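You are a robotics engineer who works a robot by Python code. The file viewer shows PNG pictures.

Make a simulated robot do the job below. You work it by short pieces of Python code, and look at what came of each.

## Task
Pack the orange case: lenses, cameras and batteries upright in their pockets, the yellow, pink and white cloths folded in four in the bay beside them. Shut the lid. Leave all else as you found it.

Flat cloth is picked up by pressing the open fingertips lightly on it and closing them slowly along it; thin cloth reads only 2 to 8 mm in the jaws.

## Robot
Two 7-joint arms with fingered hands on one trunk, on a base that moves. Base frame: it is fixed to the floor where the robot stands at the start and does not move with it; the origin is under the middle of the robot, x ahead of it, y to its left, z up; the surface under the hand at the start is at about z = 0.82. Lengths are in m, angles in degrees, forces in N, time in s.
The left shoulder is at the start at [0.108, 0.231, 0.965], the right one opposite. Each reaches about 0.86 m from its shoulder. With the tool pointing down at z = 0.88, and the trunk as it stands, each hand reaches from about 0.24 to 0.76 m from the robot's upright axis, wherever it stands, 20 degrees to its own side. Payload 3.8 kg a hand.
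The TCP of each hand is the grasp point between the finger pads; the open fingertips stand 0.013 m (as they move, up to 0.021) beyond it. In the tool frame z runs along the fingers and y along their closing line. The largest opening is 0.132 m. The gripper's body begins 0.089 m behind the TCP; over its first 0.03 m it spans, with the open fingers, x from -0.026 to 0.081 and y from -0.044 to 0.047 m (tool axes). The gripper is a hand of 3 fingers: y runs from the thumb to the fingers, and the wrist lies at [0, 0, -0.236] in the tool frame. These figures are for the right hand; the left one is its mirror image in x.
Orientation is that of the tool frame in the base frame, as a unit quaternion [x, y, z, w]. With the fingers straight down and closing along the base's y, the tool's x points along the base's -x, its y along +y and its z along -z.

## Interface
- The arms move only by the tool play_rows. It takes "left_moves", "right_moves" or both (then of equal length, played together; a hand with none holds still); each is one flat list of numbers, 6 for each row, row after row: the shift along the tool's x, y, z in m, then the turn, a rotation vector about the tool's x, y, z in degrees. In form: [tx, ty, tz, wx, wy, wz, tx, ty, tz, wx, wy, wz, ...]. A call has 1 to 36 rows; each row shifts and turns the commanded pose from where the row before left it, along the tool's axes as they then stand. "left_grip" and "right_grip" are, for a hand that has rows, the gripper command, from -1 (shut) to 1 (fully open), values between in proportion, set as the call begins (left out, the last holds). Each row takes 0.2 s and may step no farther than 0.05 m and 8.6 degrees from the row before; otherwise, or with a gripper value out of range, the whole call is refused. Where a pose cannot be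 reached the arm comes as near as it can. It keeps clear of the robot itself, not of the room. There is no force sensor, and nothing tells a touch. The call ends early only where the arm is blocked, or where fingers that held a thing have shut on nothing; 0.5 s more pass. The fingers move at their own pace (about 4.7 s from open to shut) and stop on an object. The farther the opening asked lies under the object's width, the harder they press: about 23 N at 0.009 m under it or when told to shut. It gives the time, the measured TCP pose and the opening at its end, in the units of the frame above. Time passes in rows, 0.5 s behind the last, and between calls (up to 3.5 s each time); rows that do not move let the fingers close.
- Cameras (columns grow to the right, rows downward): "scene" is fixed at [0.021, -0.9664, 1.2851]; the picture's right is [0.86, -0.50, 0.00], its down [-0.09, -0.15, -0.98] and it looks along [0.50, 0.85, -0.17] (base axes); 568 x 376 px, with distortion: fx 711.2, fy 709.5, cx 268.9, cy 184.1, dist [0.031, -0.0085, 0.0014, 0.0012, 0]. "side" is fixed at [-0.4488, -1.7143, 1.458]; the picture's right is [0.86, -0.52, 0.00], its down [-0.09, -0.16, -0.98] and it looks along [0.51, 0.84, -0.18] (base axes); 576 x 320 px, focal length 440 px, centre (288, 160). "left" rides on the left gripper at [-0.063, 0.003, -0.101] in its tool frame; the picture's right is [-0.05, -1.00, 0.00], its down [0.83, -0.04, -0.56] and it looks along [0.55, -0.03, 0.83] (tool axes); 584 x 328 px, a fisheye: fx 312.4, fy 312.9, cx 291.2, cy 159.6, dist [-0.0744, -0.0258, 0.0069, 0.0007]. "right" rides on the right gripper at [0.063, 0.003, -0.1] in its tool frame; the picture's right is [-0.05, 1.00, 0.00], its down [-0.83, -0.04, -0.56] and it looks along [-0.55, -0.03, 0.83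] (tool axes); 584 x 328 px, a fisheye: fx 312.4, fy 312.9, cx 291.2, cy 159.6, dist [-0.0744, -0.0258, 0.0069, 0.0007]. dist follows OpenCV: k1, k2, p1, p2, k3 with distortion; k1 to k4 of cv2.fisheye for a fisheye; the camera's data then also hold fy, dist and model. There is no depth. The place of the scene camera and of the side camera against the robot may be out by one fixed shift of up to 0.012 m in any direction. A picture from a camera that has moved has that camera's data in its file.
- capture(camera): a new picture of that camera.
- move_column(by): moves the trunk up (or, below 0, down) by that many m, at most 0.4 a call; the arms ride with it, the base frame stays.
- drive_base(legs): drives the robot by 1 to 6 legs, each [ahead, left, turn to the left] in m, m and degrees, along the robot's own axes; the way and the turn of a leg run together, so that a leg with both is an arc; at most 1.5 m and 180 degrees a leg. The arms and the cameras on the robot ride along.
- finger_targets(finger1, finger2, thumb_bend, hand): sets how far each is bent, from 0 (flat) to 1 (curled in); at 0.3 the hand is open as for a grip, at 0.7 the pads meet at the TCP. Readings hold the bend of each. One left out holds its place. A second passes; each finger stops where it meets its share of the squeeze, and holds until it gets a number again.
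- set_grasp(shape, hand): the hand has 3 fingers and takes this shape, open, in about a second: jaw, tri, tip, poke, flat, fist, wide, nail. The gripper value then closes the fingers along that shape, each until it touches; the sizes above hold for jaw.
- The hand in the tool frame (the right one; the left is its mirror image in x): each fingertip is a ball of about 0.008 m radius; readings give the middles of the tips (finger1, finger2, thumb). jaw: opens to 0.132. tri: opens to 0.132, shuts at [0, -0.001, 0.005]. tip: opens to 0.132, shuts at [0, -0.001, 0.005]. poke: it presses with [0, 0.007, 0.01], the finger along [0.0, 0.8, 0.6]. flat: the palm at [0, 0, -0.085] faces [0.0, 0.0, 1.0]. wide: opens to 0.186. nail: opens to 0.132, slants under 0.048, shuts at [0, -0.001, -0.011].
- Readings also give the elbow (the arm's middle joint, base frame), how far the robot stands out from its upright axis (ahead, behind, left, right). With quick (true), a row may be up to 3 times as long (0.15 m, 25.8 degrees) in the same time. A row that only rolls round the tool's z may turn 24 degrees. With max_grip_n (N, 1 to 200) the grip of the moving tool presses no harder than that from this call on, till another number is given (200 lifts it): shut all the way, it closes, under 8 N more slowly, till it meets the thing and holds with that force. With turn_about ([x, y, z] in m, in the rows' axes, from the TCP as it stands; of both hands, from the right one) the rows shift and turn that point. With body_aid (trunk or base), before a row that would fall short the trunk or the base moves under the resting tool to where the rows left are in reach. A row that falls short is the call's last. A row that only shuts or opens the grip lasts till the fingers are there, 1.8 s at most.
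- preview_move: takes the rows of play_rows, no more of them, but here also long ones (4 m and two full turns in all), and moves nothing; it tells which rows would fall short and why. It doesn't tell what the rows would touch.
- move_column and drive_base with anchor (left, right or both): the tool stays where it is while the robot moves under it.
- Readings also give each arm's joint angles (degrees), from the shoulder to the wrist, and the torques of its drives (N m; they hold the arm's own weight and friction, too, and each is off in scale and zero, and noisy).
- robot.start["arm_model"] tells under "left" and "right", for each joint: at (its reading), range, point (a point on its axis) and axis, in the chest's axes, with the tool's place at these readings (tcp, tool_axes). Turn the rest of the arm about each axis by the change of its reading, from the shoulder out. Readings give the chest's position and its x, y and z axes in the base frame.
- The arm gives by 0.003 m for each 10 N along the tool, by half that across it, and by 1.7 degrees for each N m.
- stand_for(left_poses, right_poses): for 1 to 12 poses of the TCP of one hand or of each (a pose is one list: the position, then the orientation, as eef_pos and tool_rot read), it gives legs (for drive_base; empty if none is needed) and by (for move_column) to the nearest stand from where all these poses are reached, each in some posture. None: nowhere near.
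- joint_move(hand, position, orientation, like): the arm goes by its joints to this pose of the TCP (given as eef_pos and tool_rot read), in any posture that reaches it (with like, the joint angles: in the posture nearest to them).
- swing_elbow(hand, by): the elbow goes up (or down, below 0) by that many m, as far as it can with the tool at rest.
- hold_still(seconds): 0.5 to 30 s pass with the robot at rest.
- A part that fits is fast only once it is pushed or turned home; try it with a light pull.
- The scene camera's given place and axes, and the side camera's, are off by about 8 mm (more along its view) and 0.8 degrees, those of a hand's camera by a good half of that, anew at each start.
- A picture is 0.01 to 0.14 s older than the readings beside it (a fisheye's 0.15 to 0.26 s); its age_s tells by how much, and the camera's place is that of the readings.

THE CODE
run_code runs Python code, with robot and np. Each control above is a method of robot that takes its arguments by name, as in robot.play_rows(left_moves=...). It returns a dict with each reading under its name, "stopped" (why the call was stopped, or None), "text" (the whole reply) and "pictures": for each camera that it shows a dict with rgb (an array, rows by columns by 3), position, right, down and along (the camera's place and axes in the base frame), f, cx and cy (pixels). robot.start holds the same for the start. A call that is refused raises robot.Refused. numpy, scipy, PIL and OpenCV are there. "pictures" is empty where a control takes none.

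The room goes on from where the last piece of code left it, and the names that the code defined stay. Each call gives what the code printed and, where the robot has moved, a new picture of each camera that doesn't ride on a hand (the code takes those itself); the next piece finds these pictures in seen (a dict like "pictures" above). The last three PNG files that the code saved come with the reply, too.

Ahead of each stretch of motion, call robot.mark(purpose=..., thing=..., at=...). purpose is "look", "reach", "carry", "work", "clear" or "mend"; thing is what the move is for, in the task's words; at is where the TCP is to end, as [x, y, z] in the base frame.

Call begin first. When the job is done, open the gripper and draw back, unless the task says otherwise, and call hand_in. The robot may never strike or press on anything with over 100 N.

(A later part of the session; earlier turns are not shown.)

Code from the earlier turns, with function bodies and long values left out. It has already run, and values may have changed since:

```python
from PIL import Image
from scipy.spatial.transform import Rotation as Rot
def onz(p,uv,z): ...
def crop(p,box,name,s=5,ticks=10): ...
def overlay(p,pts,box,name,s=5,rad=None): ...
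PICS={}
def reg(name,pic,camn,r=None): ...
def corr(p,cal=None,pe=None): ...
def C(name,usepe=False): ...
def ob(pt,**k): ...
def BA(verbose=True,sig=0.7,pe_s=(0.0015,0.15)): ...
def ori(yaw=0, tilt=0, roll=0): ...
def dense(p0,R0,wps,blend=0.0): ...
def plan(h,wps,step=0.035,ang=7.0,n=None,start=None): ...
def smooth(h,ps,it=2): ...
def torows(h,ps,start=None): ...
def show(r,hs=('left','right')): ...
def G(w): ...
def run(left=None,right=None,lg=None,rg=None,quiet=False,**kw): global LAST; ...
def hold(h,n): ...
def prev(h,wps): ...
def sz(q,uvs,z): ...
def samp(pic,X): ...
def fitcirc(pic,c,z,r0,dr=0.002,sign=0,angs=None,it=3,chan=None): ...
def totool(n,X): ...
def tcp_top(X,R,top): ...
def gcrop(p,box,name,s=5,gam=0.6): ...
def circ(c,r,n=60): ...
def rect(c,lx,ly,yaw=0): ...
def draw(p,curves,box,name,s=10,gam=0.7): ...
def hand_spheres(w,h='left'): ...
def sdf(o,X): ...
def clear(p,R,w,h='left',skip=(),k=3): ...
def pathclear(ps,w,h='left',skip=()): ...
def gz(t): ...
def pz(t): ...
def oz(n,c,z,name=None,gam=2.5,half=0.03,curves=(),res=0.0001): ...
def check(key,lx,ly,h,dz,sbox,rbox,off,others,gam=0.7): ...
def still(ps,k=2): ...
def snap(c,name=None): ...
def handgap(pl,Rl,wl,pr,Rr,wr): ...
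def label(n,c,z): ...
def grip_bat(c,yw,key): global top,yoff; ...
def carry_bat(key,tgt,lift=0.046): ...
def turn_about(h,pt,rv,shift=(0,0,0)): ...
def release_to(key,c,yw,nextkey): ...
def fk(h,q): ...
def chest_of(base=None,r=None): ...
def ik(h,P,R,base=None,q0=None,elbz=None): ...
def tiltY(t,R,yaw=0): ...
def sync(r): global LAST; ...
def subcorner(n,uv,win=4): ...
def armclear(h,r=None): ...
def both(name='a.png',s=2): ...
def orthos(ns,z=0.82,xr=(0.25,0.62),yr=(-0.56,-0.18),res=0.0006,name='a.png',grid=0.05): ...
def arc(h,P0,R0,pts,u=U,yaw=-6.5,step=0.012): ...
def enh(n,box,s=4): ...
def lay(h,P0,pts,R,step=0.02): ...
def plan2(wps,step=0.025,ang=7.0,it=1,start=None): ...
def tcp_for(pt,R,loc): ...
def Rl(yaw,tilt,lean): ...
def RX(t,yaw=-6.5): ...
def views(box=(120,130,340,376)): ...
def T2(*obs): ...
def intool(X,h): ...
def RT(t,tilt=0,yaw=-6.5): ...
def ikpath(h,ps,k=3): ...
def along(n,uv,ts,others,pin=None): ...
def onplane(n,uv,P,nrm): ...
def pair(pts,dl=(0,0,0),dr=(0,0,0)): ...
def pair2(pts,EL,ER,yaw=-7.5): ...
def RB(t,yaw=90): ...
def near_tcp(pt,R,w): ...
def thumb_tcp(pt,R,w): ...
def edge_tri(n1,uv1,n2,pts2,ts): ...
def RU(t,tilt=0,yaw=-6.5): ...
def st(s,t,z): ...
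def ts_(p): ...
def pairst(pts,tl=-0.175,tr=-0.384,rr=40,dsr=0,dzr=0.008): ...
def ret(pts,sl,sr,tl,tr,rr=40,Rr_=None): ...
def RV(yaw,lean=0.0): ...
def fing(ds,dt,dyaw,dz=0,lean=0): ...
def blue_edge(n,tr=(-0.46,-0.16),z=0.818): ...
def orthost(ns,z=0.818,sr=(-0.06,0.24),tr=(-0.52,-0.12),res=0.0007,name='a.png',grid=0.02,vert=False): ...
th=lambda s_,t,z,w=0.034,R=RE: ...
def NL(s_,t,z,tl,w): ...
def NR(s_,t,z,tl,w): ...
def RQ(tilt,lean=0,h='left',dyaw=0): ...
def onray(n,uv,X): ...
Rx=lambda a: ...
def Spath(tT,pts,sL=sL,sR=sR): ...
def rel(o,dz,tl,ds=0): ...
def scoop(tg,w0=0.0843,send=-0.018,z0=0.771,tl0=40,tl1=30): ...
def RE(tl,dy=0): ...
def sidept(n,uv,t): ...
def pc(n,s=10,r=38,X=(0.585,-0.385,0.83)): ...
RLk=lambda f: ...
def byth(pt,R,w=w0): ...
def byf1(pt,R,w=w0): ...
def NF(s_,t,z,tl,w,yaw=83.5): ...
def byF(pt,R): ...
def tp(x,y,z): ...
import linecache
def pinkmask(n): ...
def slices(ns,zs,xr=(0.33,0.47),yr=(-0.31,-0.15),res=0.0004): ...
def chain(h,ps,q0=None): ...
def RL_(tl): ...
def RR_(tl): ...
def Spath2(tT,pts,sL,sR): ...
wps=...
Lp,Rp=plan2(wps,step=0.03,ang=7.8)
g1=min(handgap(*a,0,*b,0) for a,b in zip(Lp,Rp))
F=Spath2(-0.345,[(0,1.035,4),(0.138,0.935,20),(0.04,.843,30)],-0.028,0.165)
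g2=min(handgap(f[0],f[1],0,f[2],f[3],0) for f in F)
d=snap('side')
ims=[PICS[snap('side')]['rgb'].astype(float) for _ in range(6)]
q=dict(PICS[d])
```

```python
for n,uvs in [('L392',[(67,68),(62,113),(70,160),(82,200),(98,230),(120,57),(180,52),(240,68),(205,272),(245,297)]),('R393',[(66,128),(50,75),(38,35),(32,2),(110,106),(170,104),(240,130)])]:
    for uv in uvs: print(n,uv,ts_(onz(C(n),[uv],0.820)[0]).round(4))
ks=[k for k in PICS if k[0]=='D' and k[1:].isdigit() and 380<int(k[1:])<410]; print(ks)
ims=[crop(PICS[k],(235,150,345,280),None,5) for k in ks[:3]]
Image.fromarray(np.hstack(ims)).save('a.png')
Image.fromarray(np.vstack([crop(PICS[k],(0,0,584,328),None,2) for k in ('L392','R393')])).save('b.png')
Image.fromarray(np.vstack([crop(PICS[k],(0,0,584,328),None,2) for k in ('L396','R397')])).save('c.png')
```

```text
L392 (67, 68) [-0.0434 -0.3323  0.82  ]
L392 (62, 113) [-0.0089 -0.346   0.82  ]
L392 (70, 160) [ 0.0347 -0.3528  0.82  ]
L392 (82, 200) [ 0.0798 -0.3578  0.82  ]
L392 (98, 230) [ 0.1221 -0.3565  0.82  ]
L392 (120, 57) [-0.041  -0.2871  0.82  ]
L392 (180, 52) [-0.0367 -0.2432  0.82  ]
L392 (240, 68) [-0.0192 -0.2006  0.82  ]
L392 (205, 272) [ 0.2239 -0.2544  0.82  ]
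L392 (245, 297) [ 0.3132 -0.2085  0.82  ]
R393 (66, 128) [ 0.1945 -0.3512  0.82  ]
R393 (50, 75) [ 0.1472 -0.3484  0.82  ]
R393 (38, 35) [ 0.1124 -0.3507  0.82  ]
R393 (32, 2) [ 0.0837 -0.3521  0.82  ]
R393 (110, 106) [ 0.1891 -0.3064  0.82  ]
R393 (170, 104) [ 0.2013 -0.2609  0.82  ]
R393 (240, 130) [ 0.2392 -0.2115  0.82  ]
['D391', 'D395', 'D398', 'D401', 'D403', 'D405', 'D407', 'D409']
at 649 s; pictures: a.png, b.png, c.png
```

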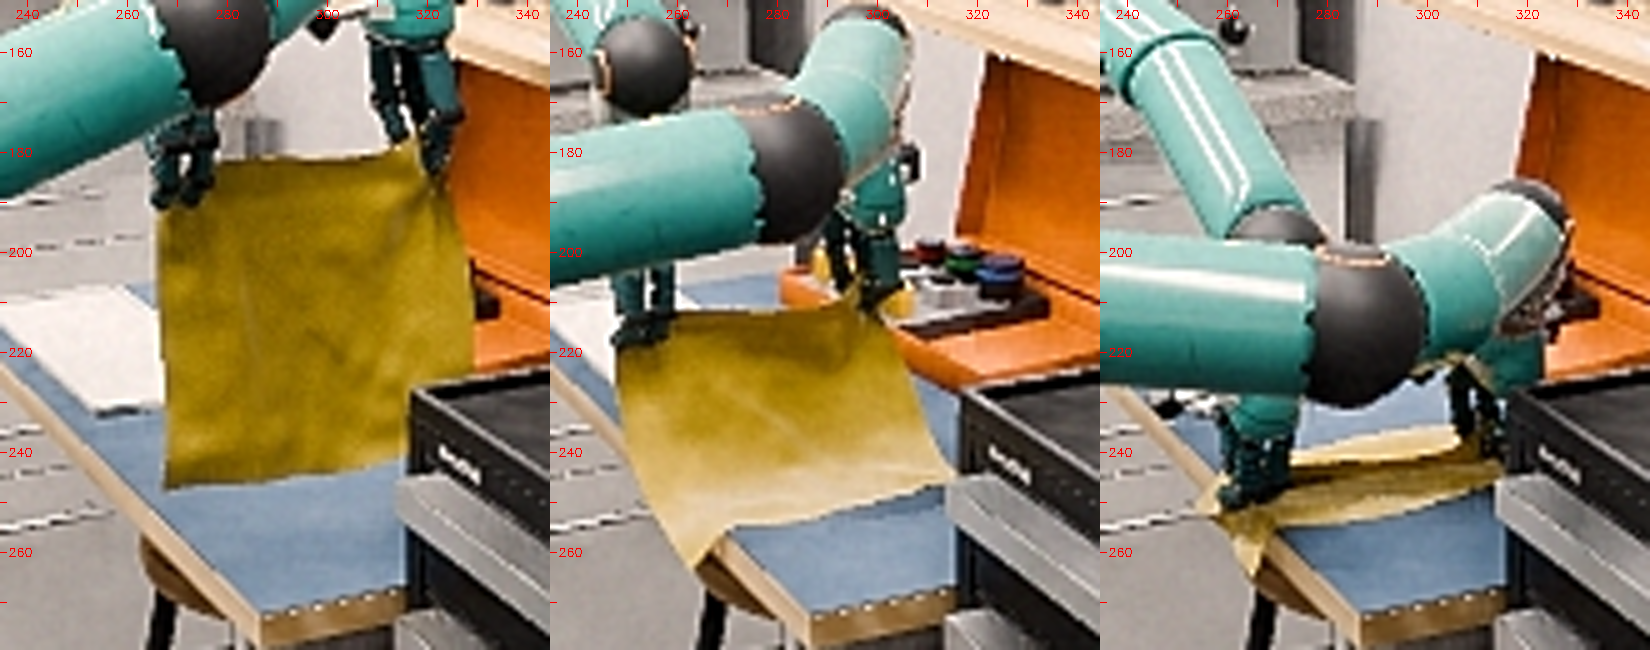

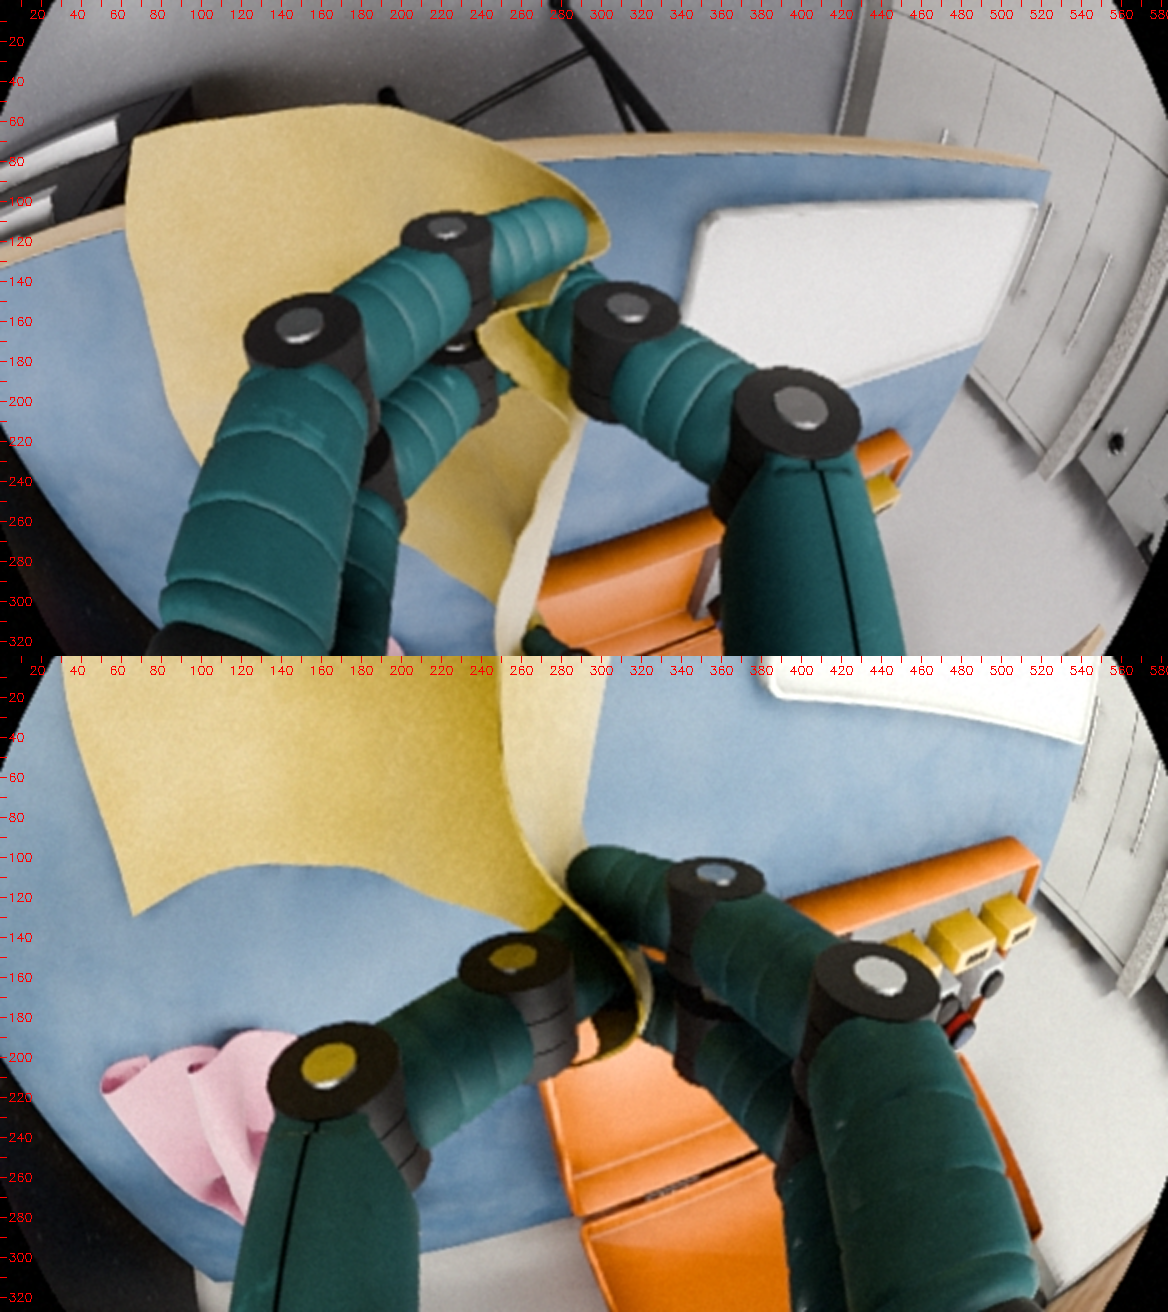

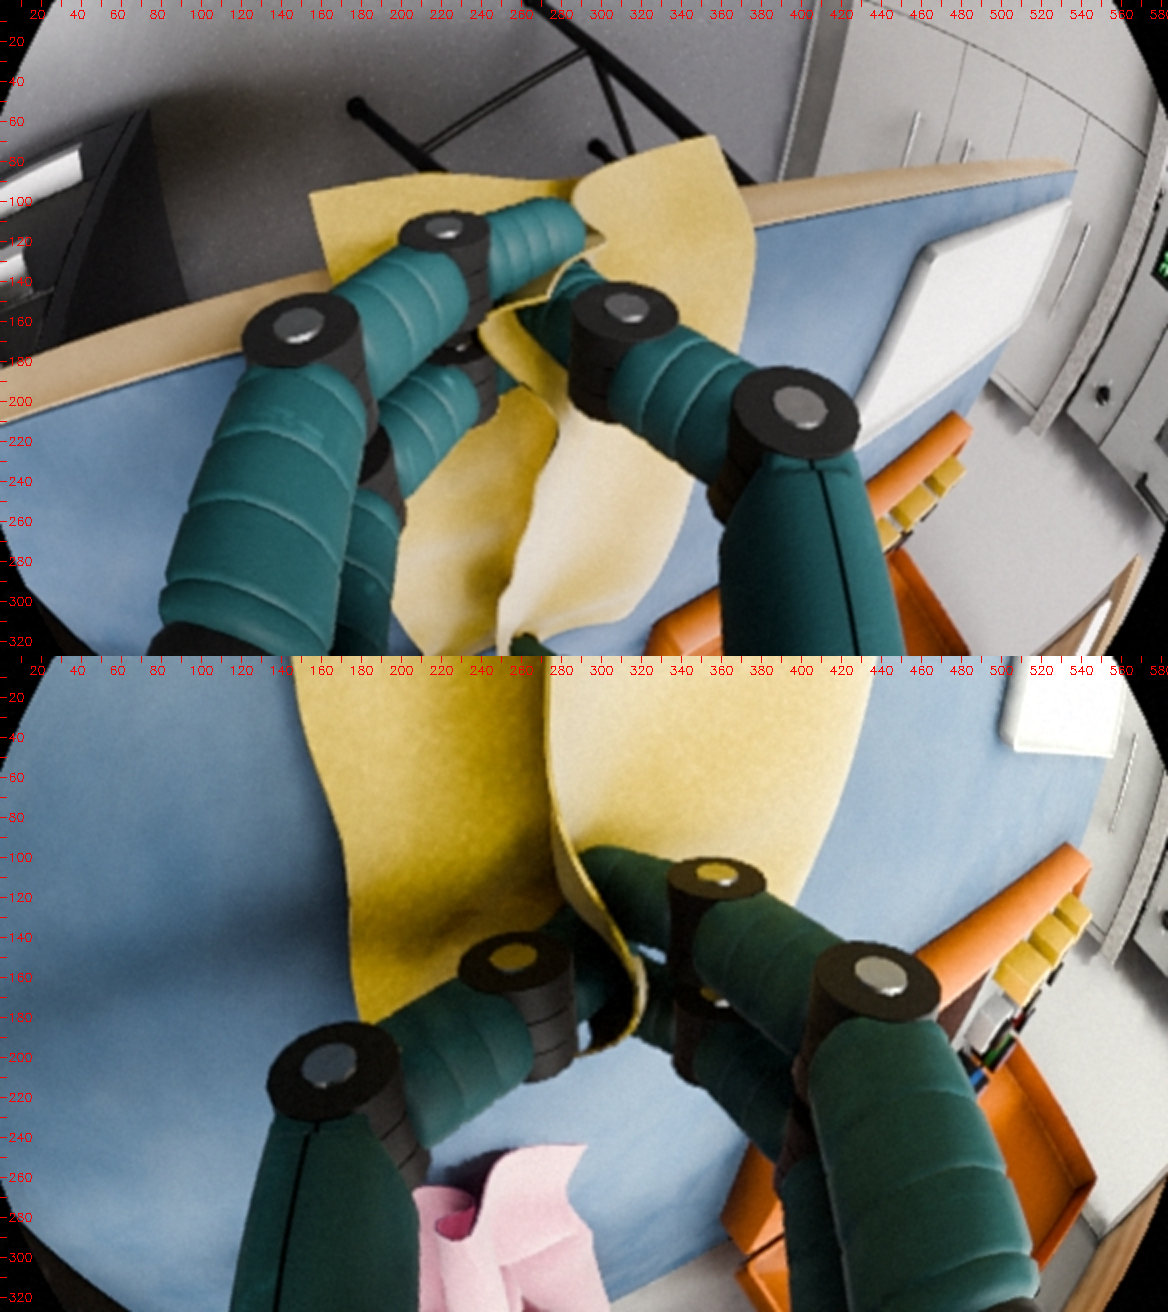

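```python
sLp,sRp=-0.011,0.181
wps=Spath2(-0.345,[(-0.022,1.06,1),(0.0,1.035,4),(0.07,0.982,12),(0.138,0.935,20)],sLp,sRp)
Lp,Rp=plan2(wps,step=0.02,ang=6)
print(len(Lp),min(handgap(a,A,0,b,B,0) for (a,A),(b,B) in zip(Lp,Rp)),pathclear(Rp,0,'right'))
pv=robot.preview_move(left_moves=torows('left',Lp),right_moves=torows('right',Rp)); print(pv['text'][:100])
if pv['text'].startswith('every row'):
    robot.mark(purpose='work',thing='pink cloth: first fold',at=list(map(float,Lp[-1][0])))
    r=run(left=still(Lp,2),right=still(Rp,2))
    nl,nr,s=views(box=(140,170,420,376)); d=snap('side'); Image.fromarray(crop(PICS[d],(235,195,330,280),None,10)).save('b.png')
```

```text
13 0.03244466158415259 [('shelf', 43.0), ('table', 104.4), ('wallF', 108.9), ('wallR', 109.9)]
every row is in reach
left fingertips at the last pose, as now bent (base frame): [[0.307, -0.241, 0
left pos [ 0.2932 -0.2421  0.9348] err mm [-0.5 -0.3 -0.2] deg 0.4 w 0.0 bend [0.71, 0.72, 0.73] elb [0.275, -0.0509, 1.2848] q [146.5, 39.2, -103.6, 117.1, 106.6, -82.7, 164.5]
right pos [ 0.4818 -0.2621  0.9383] err mm [-2.7  1.4  1.3] deg 0.4 w 0.0 bend [0.71, 0.74, 0.7] elb [0.254, -0.571, 1.132] q [115.4, 37.1, -71.6, 76.9, 94.9, -73.0, -20.0]
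t 652.4 stopped None chest [-0.0728, -0.2521, 1.0931] base [-0.1091, -0.2449, -8.0]
pic L523
pic R524
pic S525
pic D526
at 652 s; pictures: scene, side, a.png, b.png
```

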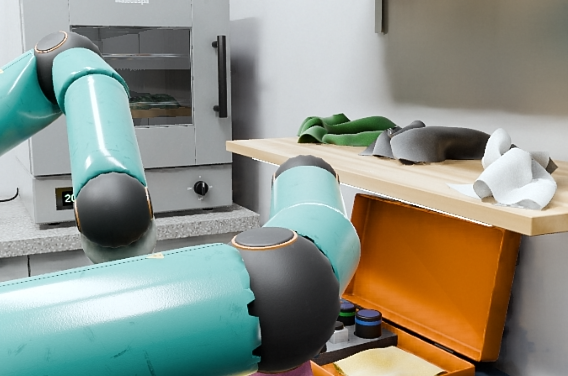

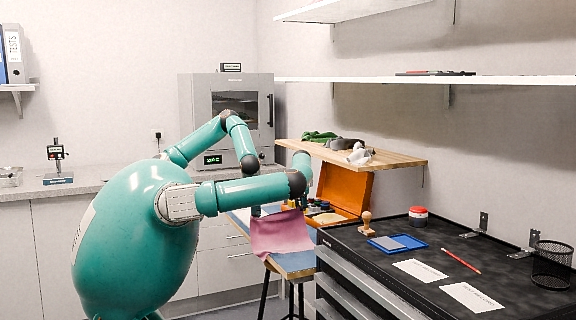

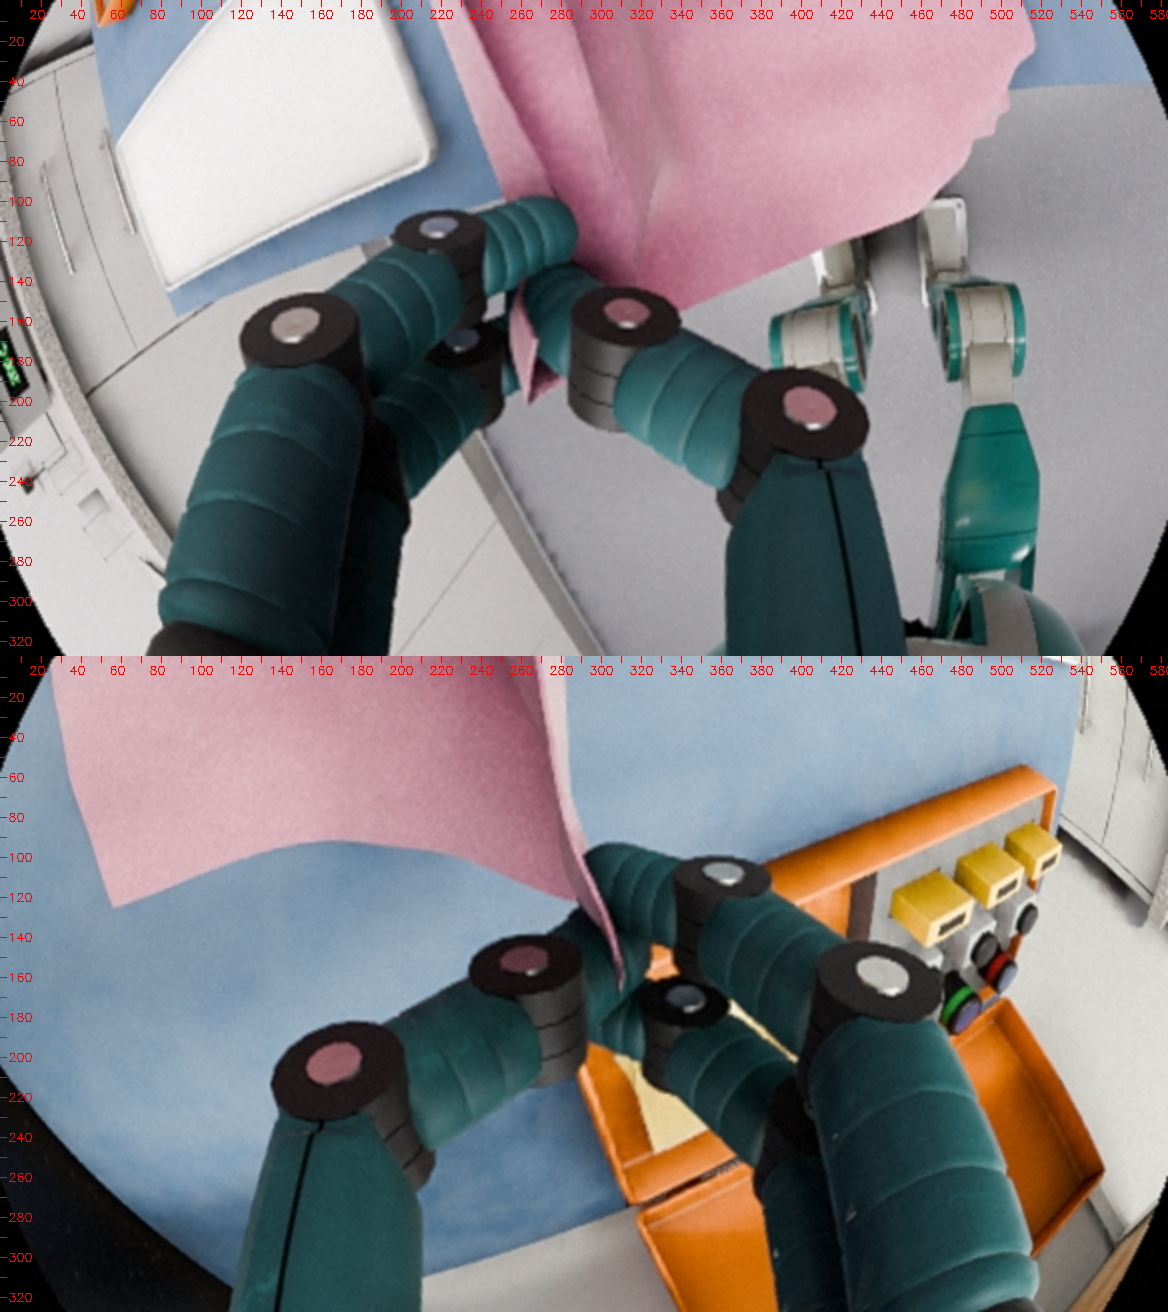

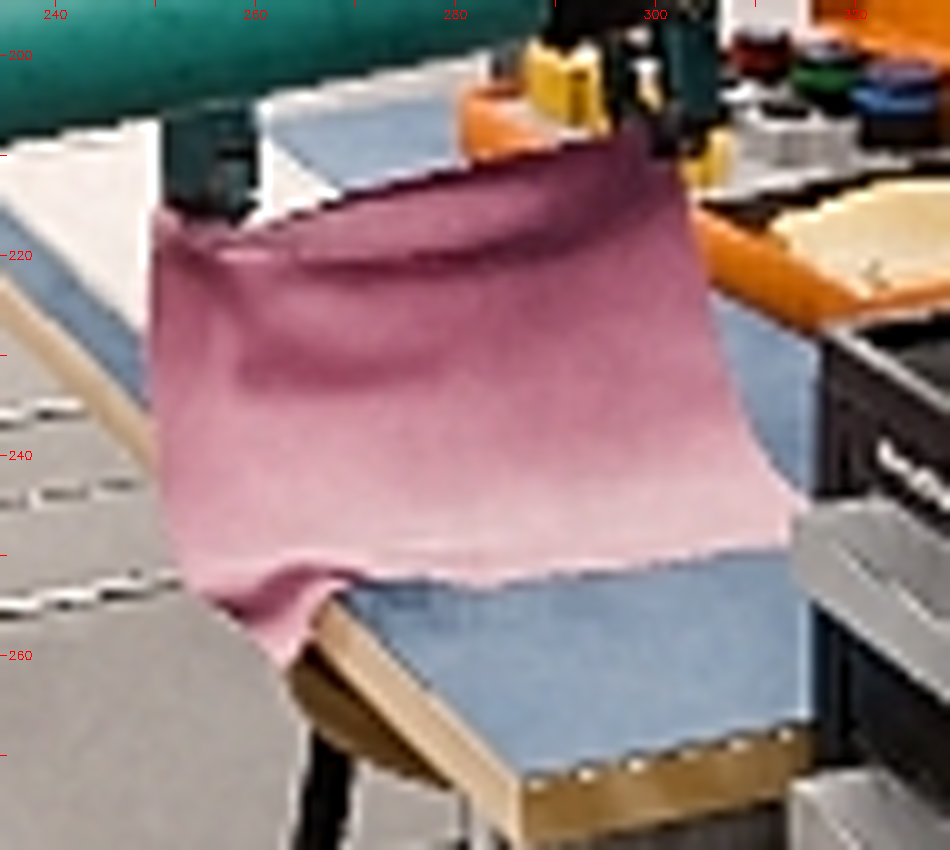

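```python
for n,uvs in [('R524',[(56,126),(45,90),(34,55),(26,2),(110,104),(165,92),(230,100)]),('L523',[(517,20),(510,2),(504,45),(497,66),(485,71),(463,102),(420,122),(380,138),(340,153)])]:
    for uv in uvs: print(n,uv,ts_(onz(C(n),[uv],0.820)[0]).round(4))
X=T2(('L523',(497,66)),('D526',(263.5,261))); print(ts_(X))
X=T2(('L523',(463,102)),('D526',(254,253.5))); print(ts_(X))
for uv in [(283,253.5),(300,251),(313,249),(272,252.5)]: print(uv,ts_(onz(C('D526'),[uv],0.820)[0]))
for uv in [(283,253),(300,250),(313,247),(272,255)]: print('yellow',uv,ts_(onz(C('D395'),[uv],0.820)[0]))
Image.fromarray(enh('L523',(400,0,560,140),6)).save('a.png')
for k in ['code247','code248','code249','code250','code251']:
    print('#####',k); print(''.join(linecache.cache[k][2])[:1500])
```

```text
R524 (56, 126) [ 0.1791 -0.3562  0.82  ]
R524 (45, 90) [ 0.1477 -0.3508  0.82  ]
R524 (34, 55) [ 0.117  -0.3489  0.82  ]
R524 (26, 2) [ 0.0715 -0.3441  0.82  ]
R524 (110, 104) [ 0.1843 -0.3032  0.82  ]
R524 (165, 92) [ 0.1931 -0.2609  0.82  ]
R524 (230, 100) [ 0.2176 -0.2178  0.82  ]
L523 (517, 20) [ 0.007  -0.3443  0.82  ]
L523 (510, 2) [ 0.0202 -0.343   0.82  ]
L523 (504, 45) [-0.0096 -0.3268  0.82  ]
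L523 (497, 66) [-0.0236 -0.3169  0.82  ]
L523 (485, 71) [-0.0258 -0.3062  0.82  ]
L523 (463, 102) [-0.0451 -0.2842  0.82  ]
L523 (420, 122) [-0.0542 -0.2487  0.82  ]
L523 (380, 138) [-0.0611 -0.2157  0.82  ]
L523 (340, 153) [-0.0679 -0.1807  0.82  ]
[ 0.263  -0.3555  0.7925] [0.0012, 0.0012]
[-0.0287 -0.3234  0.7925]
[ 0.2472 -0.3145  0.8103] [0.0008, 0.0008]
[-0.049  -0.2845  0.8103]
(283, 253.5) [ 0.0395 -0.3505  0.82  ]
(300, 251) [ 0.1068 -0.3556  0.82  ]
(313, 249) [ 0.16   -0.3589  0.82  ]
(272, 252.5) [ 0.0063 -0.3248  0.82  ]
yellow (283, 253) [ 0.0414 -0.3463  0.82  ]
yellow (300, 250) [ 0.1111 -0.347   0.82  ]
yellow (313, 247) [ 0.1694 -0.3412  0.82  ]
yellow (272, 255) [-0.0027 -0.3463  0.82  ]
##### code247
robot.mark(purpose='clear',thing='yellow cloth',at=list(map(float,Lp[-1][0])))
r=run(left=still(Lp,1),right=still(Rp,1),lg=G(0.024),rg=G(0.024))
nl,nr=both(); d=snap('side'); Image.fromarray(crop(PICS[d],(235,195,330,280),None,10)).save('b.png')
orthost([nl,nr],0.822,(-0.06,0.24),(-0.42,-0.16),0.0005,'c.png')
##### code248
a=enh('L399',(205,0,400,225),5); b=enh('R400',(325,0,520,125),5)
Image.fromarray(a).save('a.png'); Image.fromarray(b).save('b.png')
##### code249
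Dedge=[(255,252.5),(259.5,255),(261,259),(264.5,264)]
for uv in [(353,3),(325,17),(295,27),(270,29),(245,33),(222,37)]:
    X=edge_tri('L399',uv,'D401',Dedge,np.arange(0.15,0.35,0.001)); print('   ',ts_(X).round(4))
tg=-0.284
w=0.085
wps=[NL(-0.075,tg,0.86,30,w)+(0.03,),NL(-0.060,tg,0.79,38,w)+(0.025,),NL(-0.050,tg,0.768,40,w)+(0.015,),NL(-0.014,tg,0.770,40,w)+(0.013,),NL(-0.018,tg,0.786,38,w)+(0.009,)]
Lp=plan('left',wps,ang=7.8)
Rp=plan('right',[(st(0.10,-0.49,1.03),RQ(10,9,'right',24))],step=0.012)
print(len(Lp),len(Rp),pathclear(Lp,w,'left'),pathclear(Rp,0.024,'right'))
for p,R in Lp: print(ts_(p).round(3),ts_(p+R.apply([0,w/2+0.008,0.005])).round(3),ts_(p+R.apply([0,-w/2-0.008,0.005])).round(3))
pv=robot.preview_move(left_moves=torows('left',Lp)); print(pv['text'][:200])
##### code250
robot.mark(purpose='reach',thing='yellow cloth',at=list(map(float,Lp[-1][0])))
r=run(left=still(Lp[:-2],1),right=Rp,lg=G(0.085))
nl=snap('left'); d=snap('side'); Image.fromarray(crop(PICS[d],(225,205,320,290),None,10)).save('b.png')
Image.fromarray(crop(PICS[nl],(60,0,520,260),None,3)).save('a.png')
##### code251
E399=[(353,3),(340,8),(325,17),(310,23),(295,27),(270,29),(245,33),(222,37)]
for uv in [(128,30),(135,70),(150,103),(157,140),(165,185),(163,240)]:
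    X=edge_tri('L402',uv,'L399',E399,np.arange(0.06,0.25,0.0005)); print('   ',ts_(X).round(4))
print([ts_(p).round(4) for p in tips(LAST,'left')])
at 652 s; pictures: a.png
```

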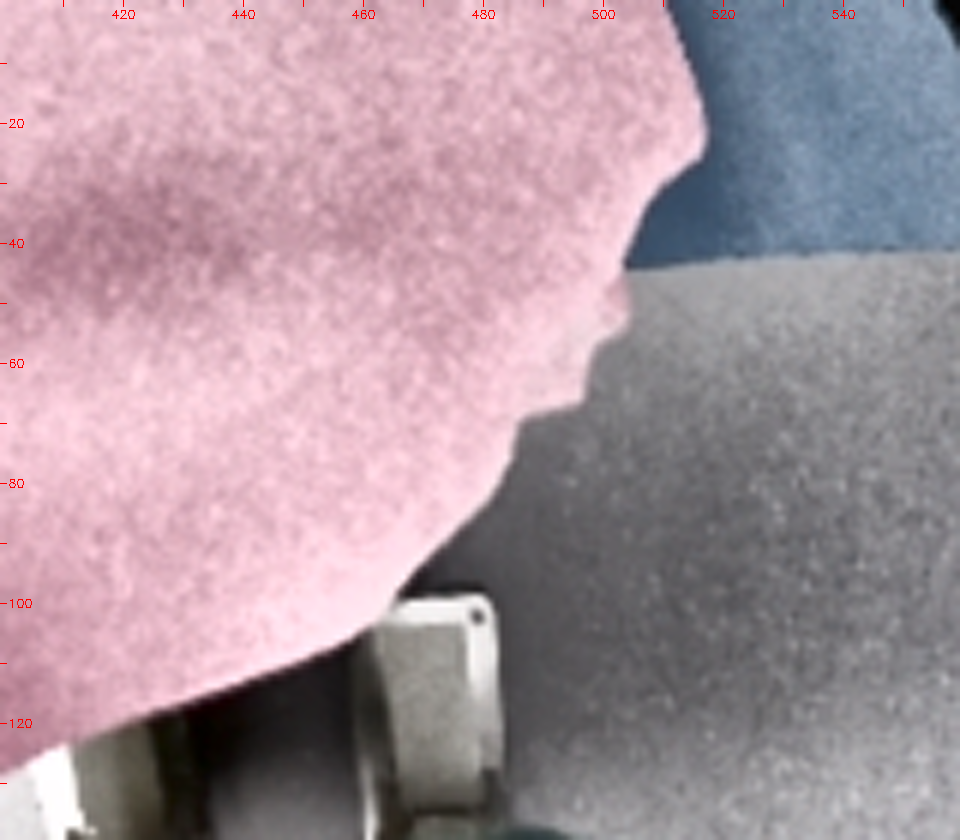

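```python
for n,uvs,z in [('L396',[(378,118),(372,170),(350,235),(316,308)],0.824),('R397',[(437,2),(420,70),(402,120)],0.824)]:
    for uv in uvs: print(n,uv,ts_(onz(C(n),[uv],z)[0]).round(4))
tEn,tEf=-0.314,-0.328
sLe,sRe=-0.021,0.171
pts=[(0.090,0.920,22,0.3),(0.060,0.901,24,0.6),(0.031,0.877,27,0.85),(0.008,0.855,30,1),(0,0.843,30,1)]
wps=[(st(sLp+(sLe-sLp)*f,tEn+o,z),RL_(tl),st(sRp+(sRe-sRp)*f,tEn+(tEf-tEn)*f+o,z+0.002),RR_(tl)) for o,z,tl,f in pts]
Lp,Rp=plan2(wps,step=0.016,ang=6)
print(len(Lp),min(handgap(a,A,0,b,B,0) for (a,A),(b,B) in zip(Lp,Rp)),pathclear(Rp,0,'right'),pathclear(Lp,0,'left'))
pv=robot.preview_move(left_moves=torows('left',Lp),right_moves=torows('right',Rp)); print(pv['text'][:100])
```

```text
L396 (378, 118) [-0.0086 -0.2292  0.824 ]
L396 (372, 170) [ 0.0329 -0.2211  0.824 ]
L396 (350, 235) [ 0.1008 -0.2218  0.824 ]
L396 (316, 308) [ 0.2324 -0.2319  0.824 ]
R397 (437, 2) [ 0.1291 -0.2062  0.824 ]
R397 (420, 70) [ 0.1731 -0.2104  0.824 ]
R397 (402, 120) [ 0.2076 -0.2163  0.824 ]
11 0.023017186712760804 [('table', 11.5), ('chest', 66.8), ('shelf', 76.6), ('wallF', 102.9)] [('table', 18.5), ('chest', 119.5), ('tray', 135.9), ('shelf', 231.4)]
every row is in reach
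left fingertips at the last pose, as now bent (base frame): [[0.284, -0.346, 0
at 652 s; pictures: scene, side
```

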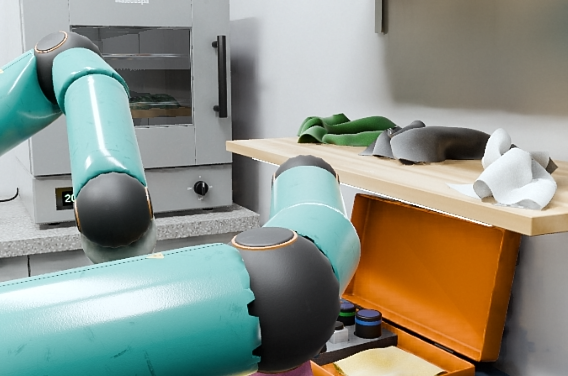

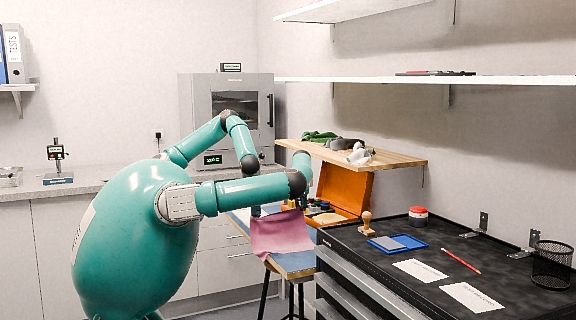

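```python
LL=15; DL=150
wps=[(st(sLp+(sLe-sLp)*f,tEn+o,z),RL_(tl),st(sRp+(sRe-sRp)*f,tEn+(tEf-tEn)*f+o,z+0.002),RR_(tl)) for o,z,tl,f in pts]
Lp,Rp=plan2(wps,step=0.016,ang=6)
print(len(Lp),min(handgap(a,A,0,b,B,0) for (a,A),(b,B) in zip(Lp,Rp)),pathclear(Rp,0,'right'),pathclear(Lp,0,'left'))
pv=robot.preview_move(left_moves=torows('left',Lp),right_moves=torows('right',Rp)); print(pv['text'][:100])
if pv['text'].startswith('every row'):
    robot.mark(purpose='work',thing='pink cloth: first fold',at=list(map(float,Lp[-1][0])))
    r=run(left=still(Lp,1),right=still(Rp,1))
    nl,nr=both(); d=snap('side'); Image.fromarray(crop(PICS[d],(235,195,330,280),None,10)).save('b.png')
    orthost([nl,nr],0.822,(-0.06,0.24),(-0.42,-0.16),0.0005,'c.png')
```

```text
11 0.028956222037774412 [('table', 11.5), ('chest', 66.8), ('shelf', 76.6), ('wallF', 102.9)] [('table', 19.0), ('chest', 120.8), ('tray', 135.7), ('shelf', 234.1)]
every row is in reach
left fingertips at the last pose, as now bent (base frame): [[0.285, -0.346, 0
left pos [ 0.2715 -0.3472  0.8435] err mm [-0.2 -0.2  0.5] deg 0.4 w 0.0 bend [0.71, 0.72, 0.73] elb [0.256, -0.209, 1.199] q [138.8, 7.7, -106.3, 90.2, 106.0, -88.2, 167.9]
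right pos [ 0.4583 -0.3814  0.8454] err mm [-2.6  1.2  0.4] deg 0.8 w 0.0 bend [0.71, 0.74, 0.7] elb [0.192, -0.6939, 1.0651] q [95.3, 56.8, -67.9, 91.7, 96.6, -58.5, -34.0]
t 655.0 stopped None chest [-0.0729, -0.2523, 1.093] base [-0.1091, -0.2449, -8.0]
pic L527
pic R528
pic D529
at 655 s; pictures: scene, side, a.png, b.png, c.png
```

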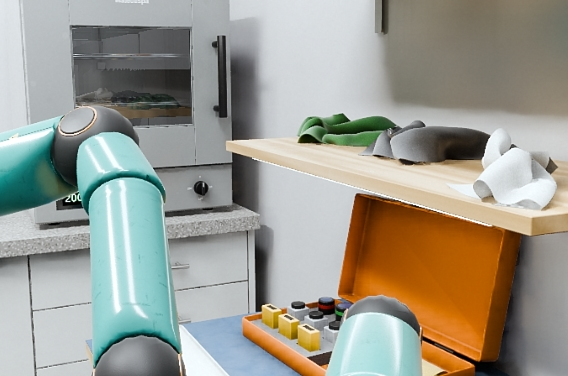

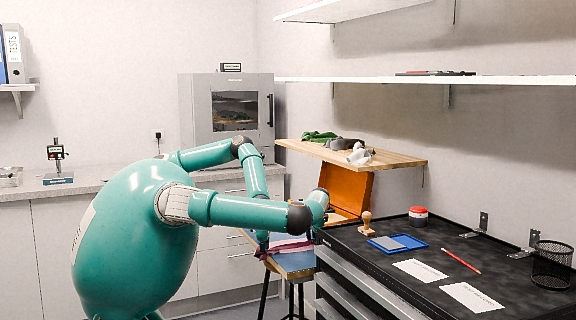

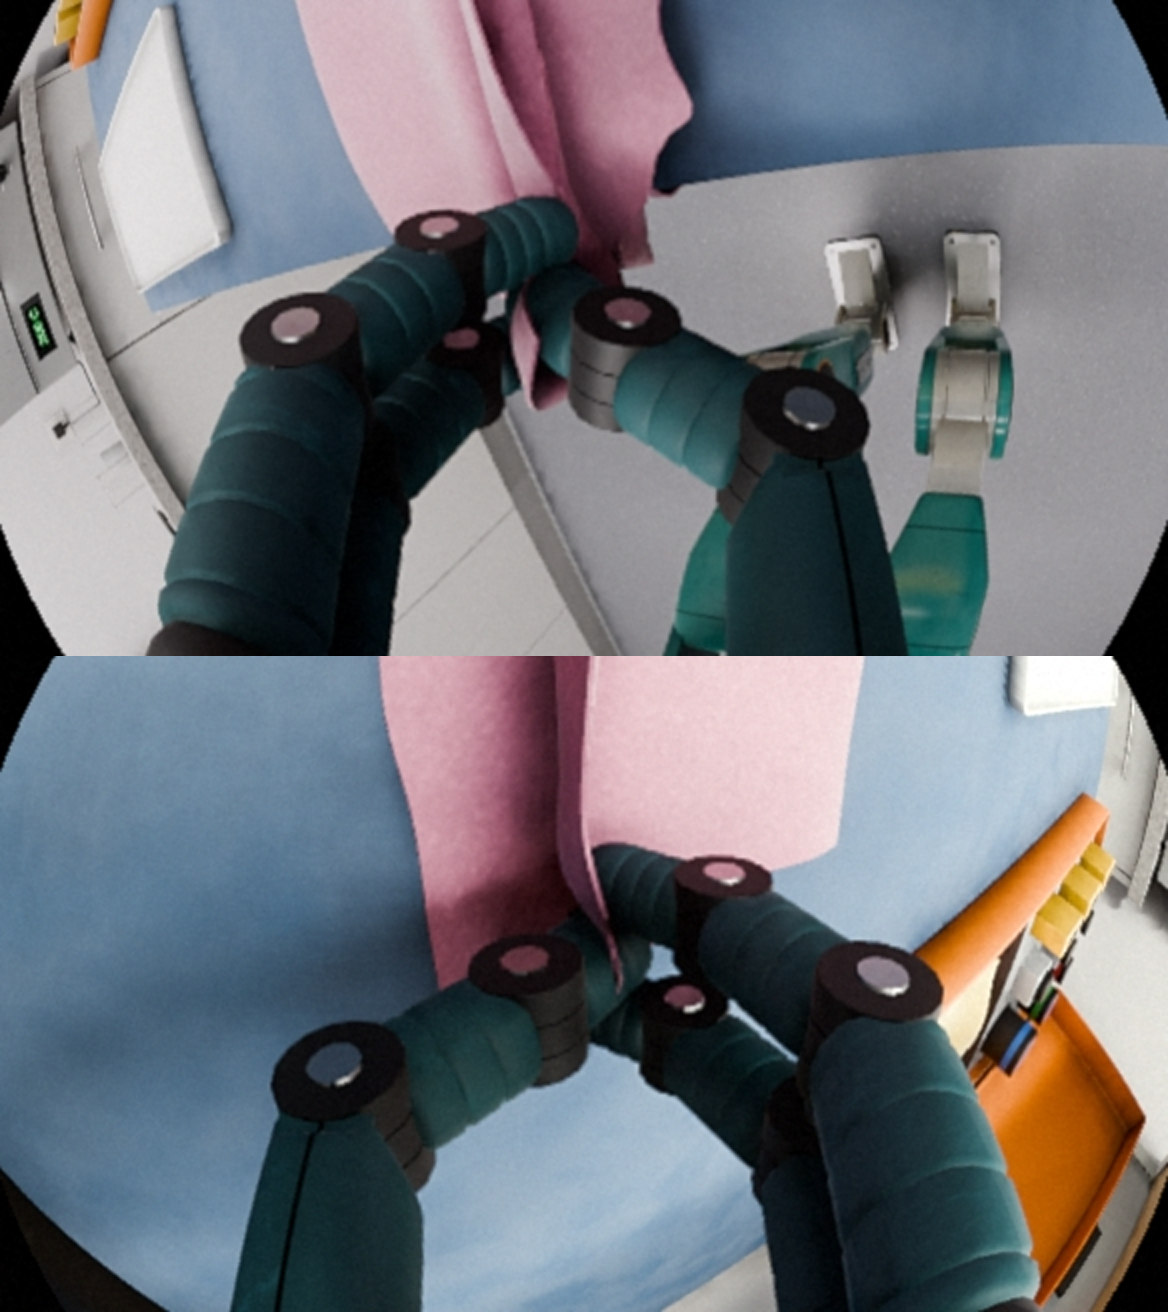

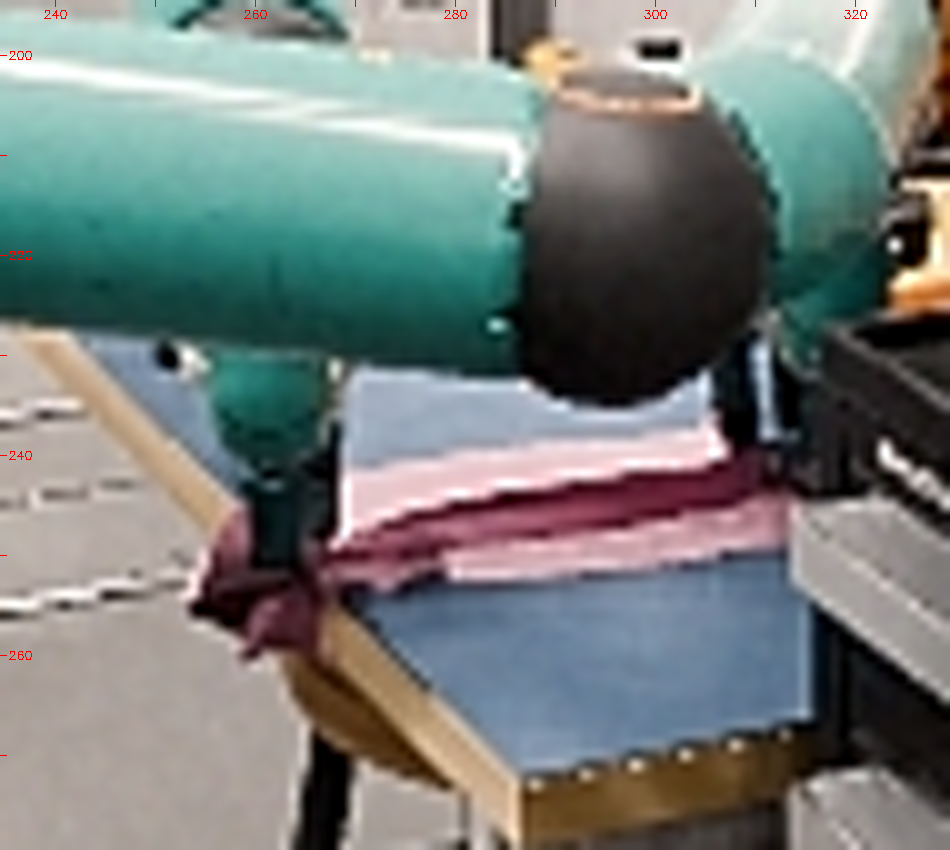

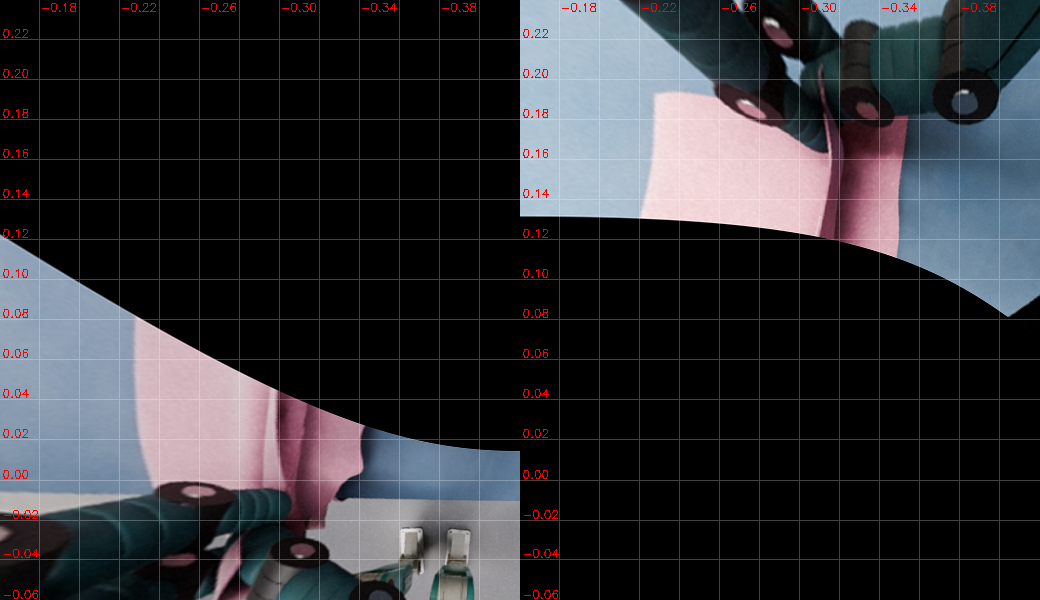

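```python
def relp(o,dz,tl): return (st(sLe,tEn+o,0.843+dz),RL_(tl),st(sRe,tEf+o,0.845+dz),RR_(tl))
wps=[relp(-0.012,0.004,30)+(0.008,),relp(-0.03,0.012,30)+(0.011,),relp(-0.05,0.035,28)+(0.017,)]
Rend=RQ(2,14,'left',-22)
def rollz(R,a): return R*Rot.from_euler('z',a,degrees=True)
# same z axis as Rend, yaw near the present one
best=min(np.arange(-200,200,1.0),key=lambda a:(rollz(Rend,a).inv()*RQ(2,14,'left',135)).magnitude()+(a>0)*10); print(best)
wps+=[(st(-0.028,-0.355,0.935),rollz(Rend,best),st(0.14,-0.43,0.985),RQ(14,9,'right',12),0.03)]
Lp,Rp=plan2(wps,ang=7.8)
n=7
p0=Lp[-1][0]; p1=st(-0.04,-0.30,0.95)
Lroll=[(p0+(p1-p0)*i/n+np.array([0,0,0.008*np.sin(np.pi*i/n)]),rollz(Rend,best*(1-i/n))) for i in range(1,n+1)]
Rpark=plan('right',[(st(0.10,-0.49,1.03),RQ(10,9,'right',24))],step=0.022,start=Rp[-1])
Lp=hold('left',4)+Lp+Lroll; Rp=hold('right',4)+Rp+Rpark; Rp=Rp+[Rp[-1]]*(len(Lp)-len(Rp))
print(len(Lp),[round(handgap(a,A,0.024,b,B,0.024),3) for (a,A),(b,B) in zip(Lp,Rp)],pathclear(Rp,0.024,'right'),pathclear(Lp,0.024,'left'))
for x in ikpath('left',Lp): print(x)
pv=robot.preview_move(left_moves=torows('left',Lp),right_moves=torows('right',Rp)); print(pv['text'][:300])
```

```text
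-157.0
21 [0.029, 0.029, 0.029, 0.029, 0.029, 0.029, 0.029, 0.029, 0.029, 0.027, 0.024, 0.025, 0.032, 0.045, 0.064, 0.092, 0.108, 0.122, 0.127, 0.14, 0.141] [('table', 5.4), ('chest', 36.3), ('shelf', 88.6), ('stamp', 90.7)] [('table', 24.1), ('chest', 87.7), ('tray', 187.4), ('stamp', 215.2)]
(2, [139, 8, -106, 90, 106, -88, 167], 0.0, [0.256, -0.209, 1.198])
(5, [139, 6, -106, 87, 107, -89, 166], 0.0, [0.25, -0.218, 1.197])
(8, [141, 4, -103, 81, 109, -91, 164], 0.0, [0.239, -0.23, 1.201])
(11, [143, 16, -97, 96, 105, -83, 160], 0.0, [0.259, -0.177, 1.241])
(14, [141, 29, -90, 109, 100, -77, 132], 0.0, [0.282, -0.105, 1.254])
(17, [139, 33, -86, 114, 99, -81, 66], 0.0, [0.291, -0.08, 1.247])
(20, [136, 37, -84, 119, 97, -84, 0], 0.0, [0.299, -0.058, 1.237])
every row is in reach
left fingertips at the last pose, as now bent (base frame): [[0.242, -0.329, 0.94], [0.263, -0.339, 0.947], [0.252, -0.332, 0.95]]
right fingertips at the last pose, as now bent (base frame): [[0.359, -0.534, 1.023], [0.383, -0.533, 1.031], [0.37, -0.534, 1.031]]
at 655 s; pictures: scene, side
```

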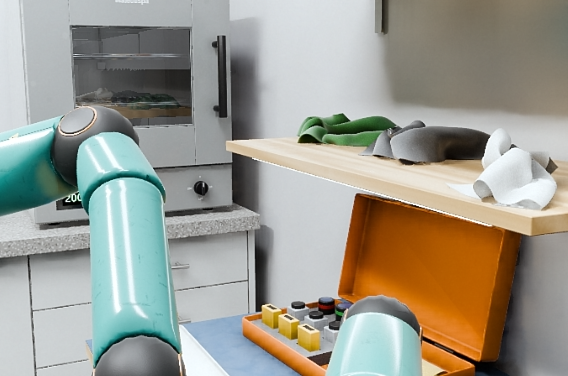

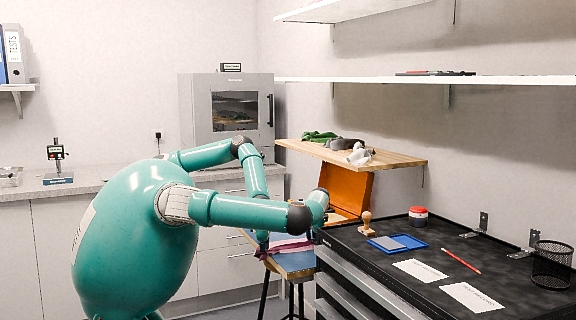

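```python
robot.mark(purpose='clear',thing='pink cloth',at=list(map(float,Lp[-1][0])))
try:
    r=run(left=still(Lp,2),right=still(Rp,2),lg=G(0.024),rg=G(0.024))
    nl,nr=both(); d=snap('side'); Image.fromarray(crop(PICS[d],(235,195,330,280),None,10)).save('b.png')
    orthost([nl,nr],0.822,(-0.06,0.24),(-0.42,-0.16),0.0005,'c.png')
except robot.Refused as e: print('refused',e)
```

```text
refused row 15 steps farther than a row can; nothing moved
at 655 s; pictures: scene, side
```

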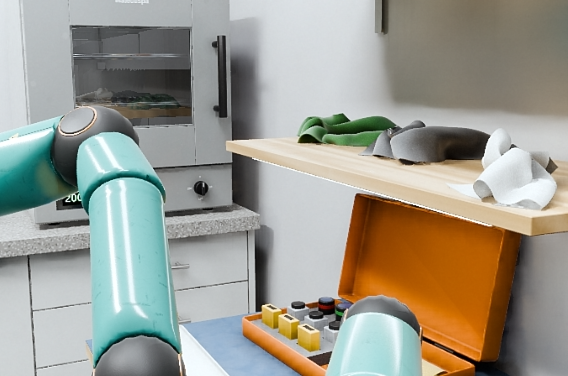

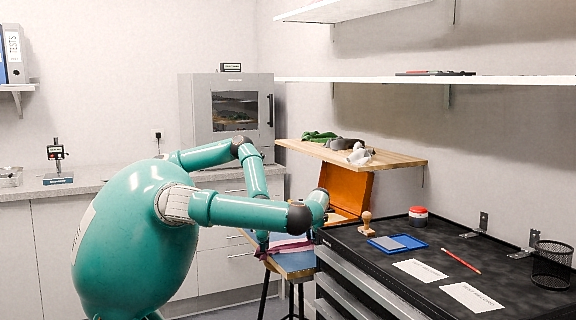

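```python
wps=[relp(-0.012,0.004,30)+(0.008,),relp(-0.03,0.012,30)+(0.011,),relp(-0.05,0.035,28)+(0.017,),
     (st(-0.03,-0.35,0.925),rollz(Rend,-152),st(0.145,-0.425,0.975),RQ(16,9,'right',10),0.03),
     (st(-0.04,-0.305,0.95),rollz(Rend,-120),st(0.10,-0.49,1.03),RQ(10,9,'right',24),0.03)]
Lp,Rp=plan2(wps,ang=8.1)
Lp=hold('left',4)+Lp; Rp=hold('right',4)+Rp
print(len(Lp),[round(handgap(a,A,0.024,b,B,0.024),3) for (a,A),(b,B) in zip(Lp,Rp)],pathclear(Rp,0.024,'right'),pathclear(Lp,0.024,'left'))
robot.mark(purpose='clear',thing='pink cloth',at=list(map(float,Lp[-1][0])))
r=run(left=still(Lp,2),right=still(Rp,2),lg=G(0.024),rg=G(0.024))
nl,nr=both(); d=snap('side'); Image.fromarray(crop(PICS[d],(235,195,330,280),None,10)).save('b.png')
orthost([nl,nr],0.822,(-0.06,0.24),(-0.42,-0.16),0.0005,'c.png')
```

```text
18 [0.029, 0.029, 0.029, 0.029, 0.029, 0.029, 0.029, 0.029, 0.029, 0.027, 0.027, 0.03, 0.038, 0.052, 0.069, 0.09, 0.099, 0.111] [('table', 5.4), ('chest', 34.6), ('shelf', 89.3), ('stamp', 90.0)] [('table', 24.1), ('chest', 87.9), ('tray', 187.4), ('stamp', 215.5)]
left pos [ 0.2524 -0.3351  0.9504] err mm [-1.4  0.8  0.4] deg 0.3 w 0.0245 bend [0.63, 0.63, 0.63] elb [0.2838, -0.0661, 1.266] q [142.2, 36.3, -89.8, 118.2, 100.6, -77.6, 119.3]
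right pos [ 0.3706 -0.5347  1.0308] err mm [-1.4  0.9  0.8] deg 0.2 w 0.0245 bend [0.63, 0.62, 0.63] elb [0.1088, -0.7569, 1.1781] q [112.4, 80.3, -61.2, 104.3, 106.2, -90.9, -62.8]
t 664.3 stopped None chest [-0.0727, -0.2523, 1.0925] base [-0.1091, -0.2449, -8.0]
pic L530
pic R531
pic D532
at 664 s; pictures: scene, side, a.png, b.png, c.png
```

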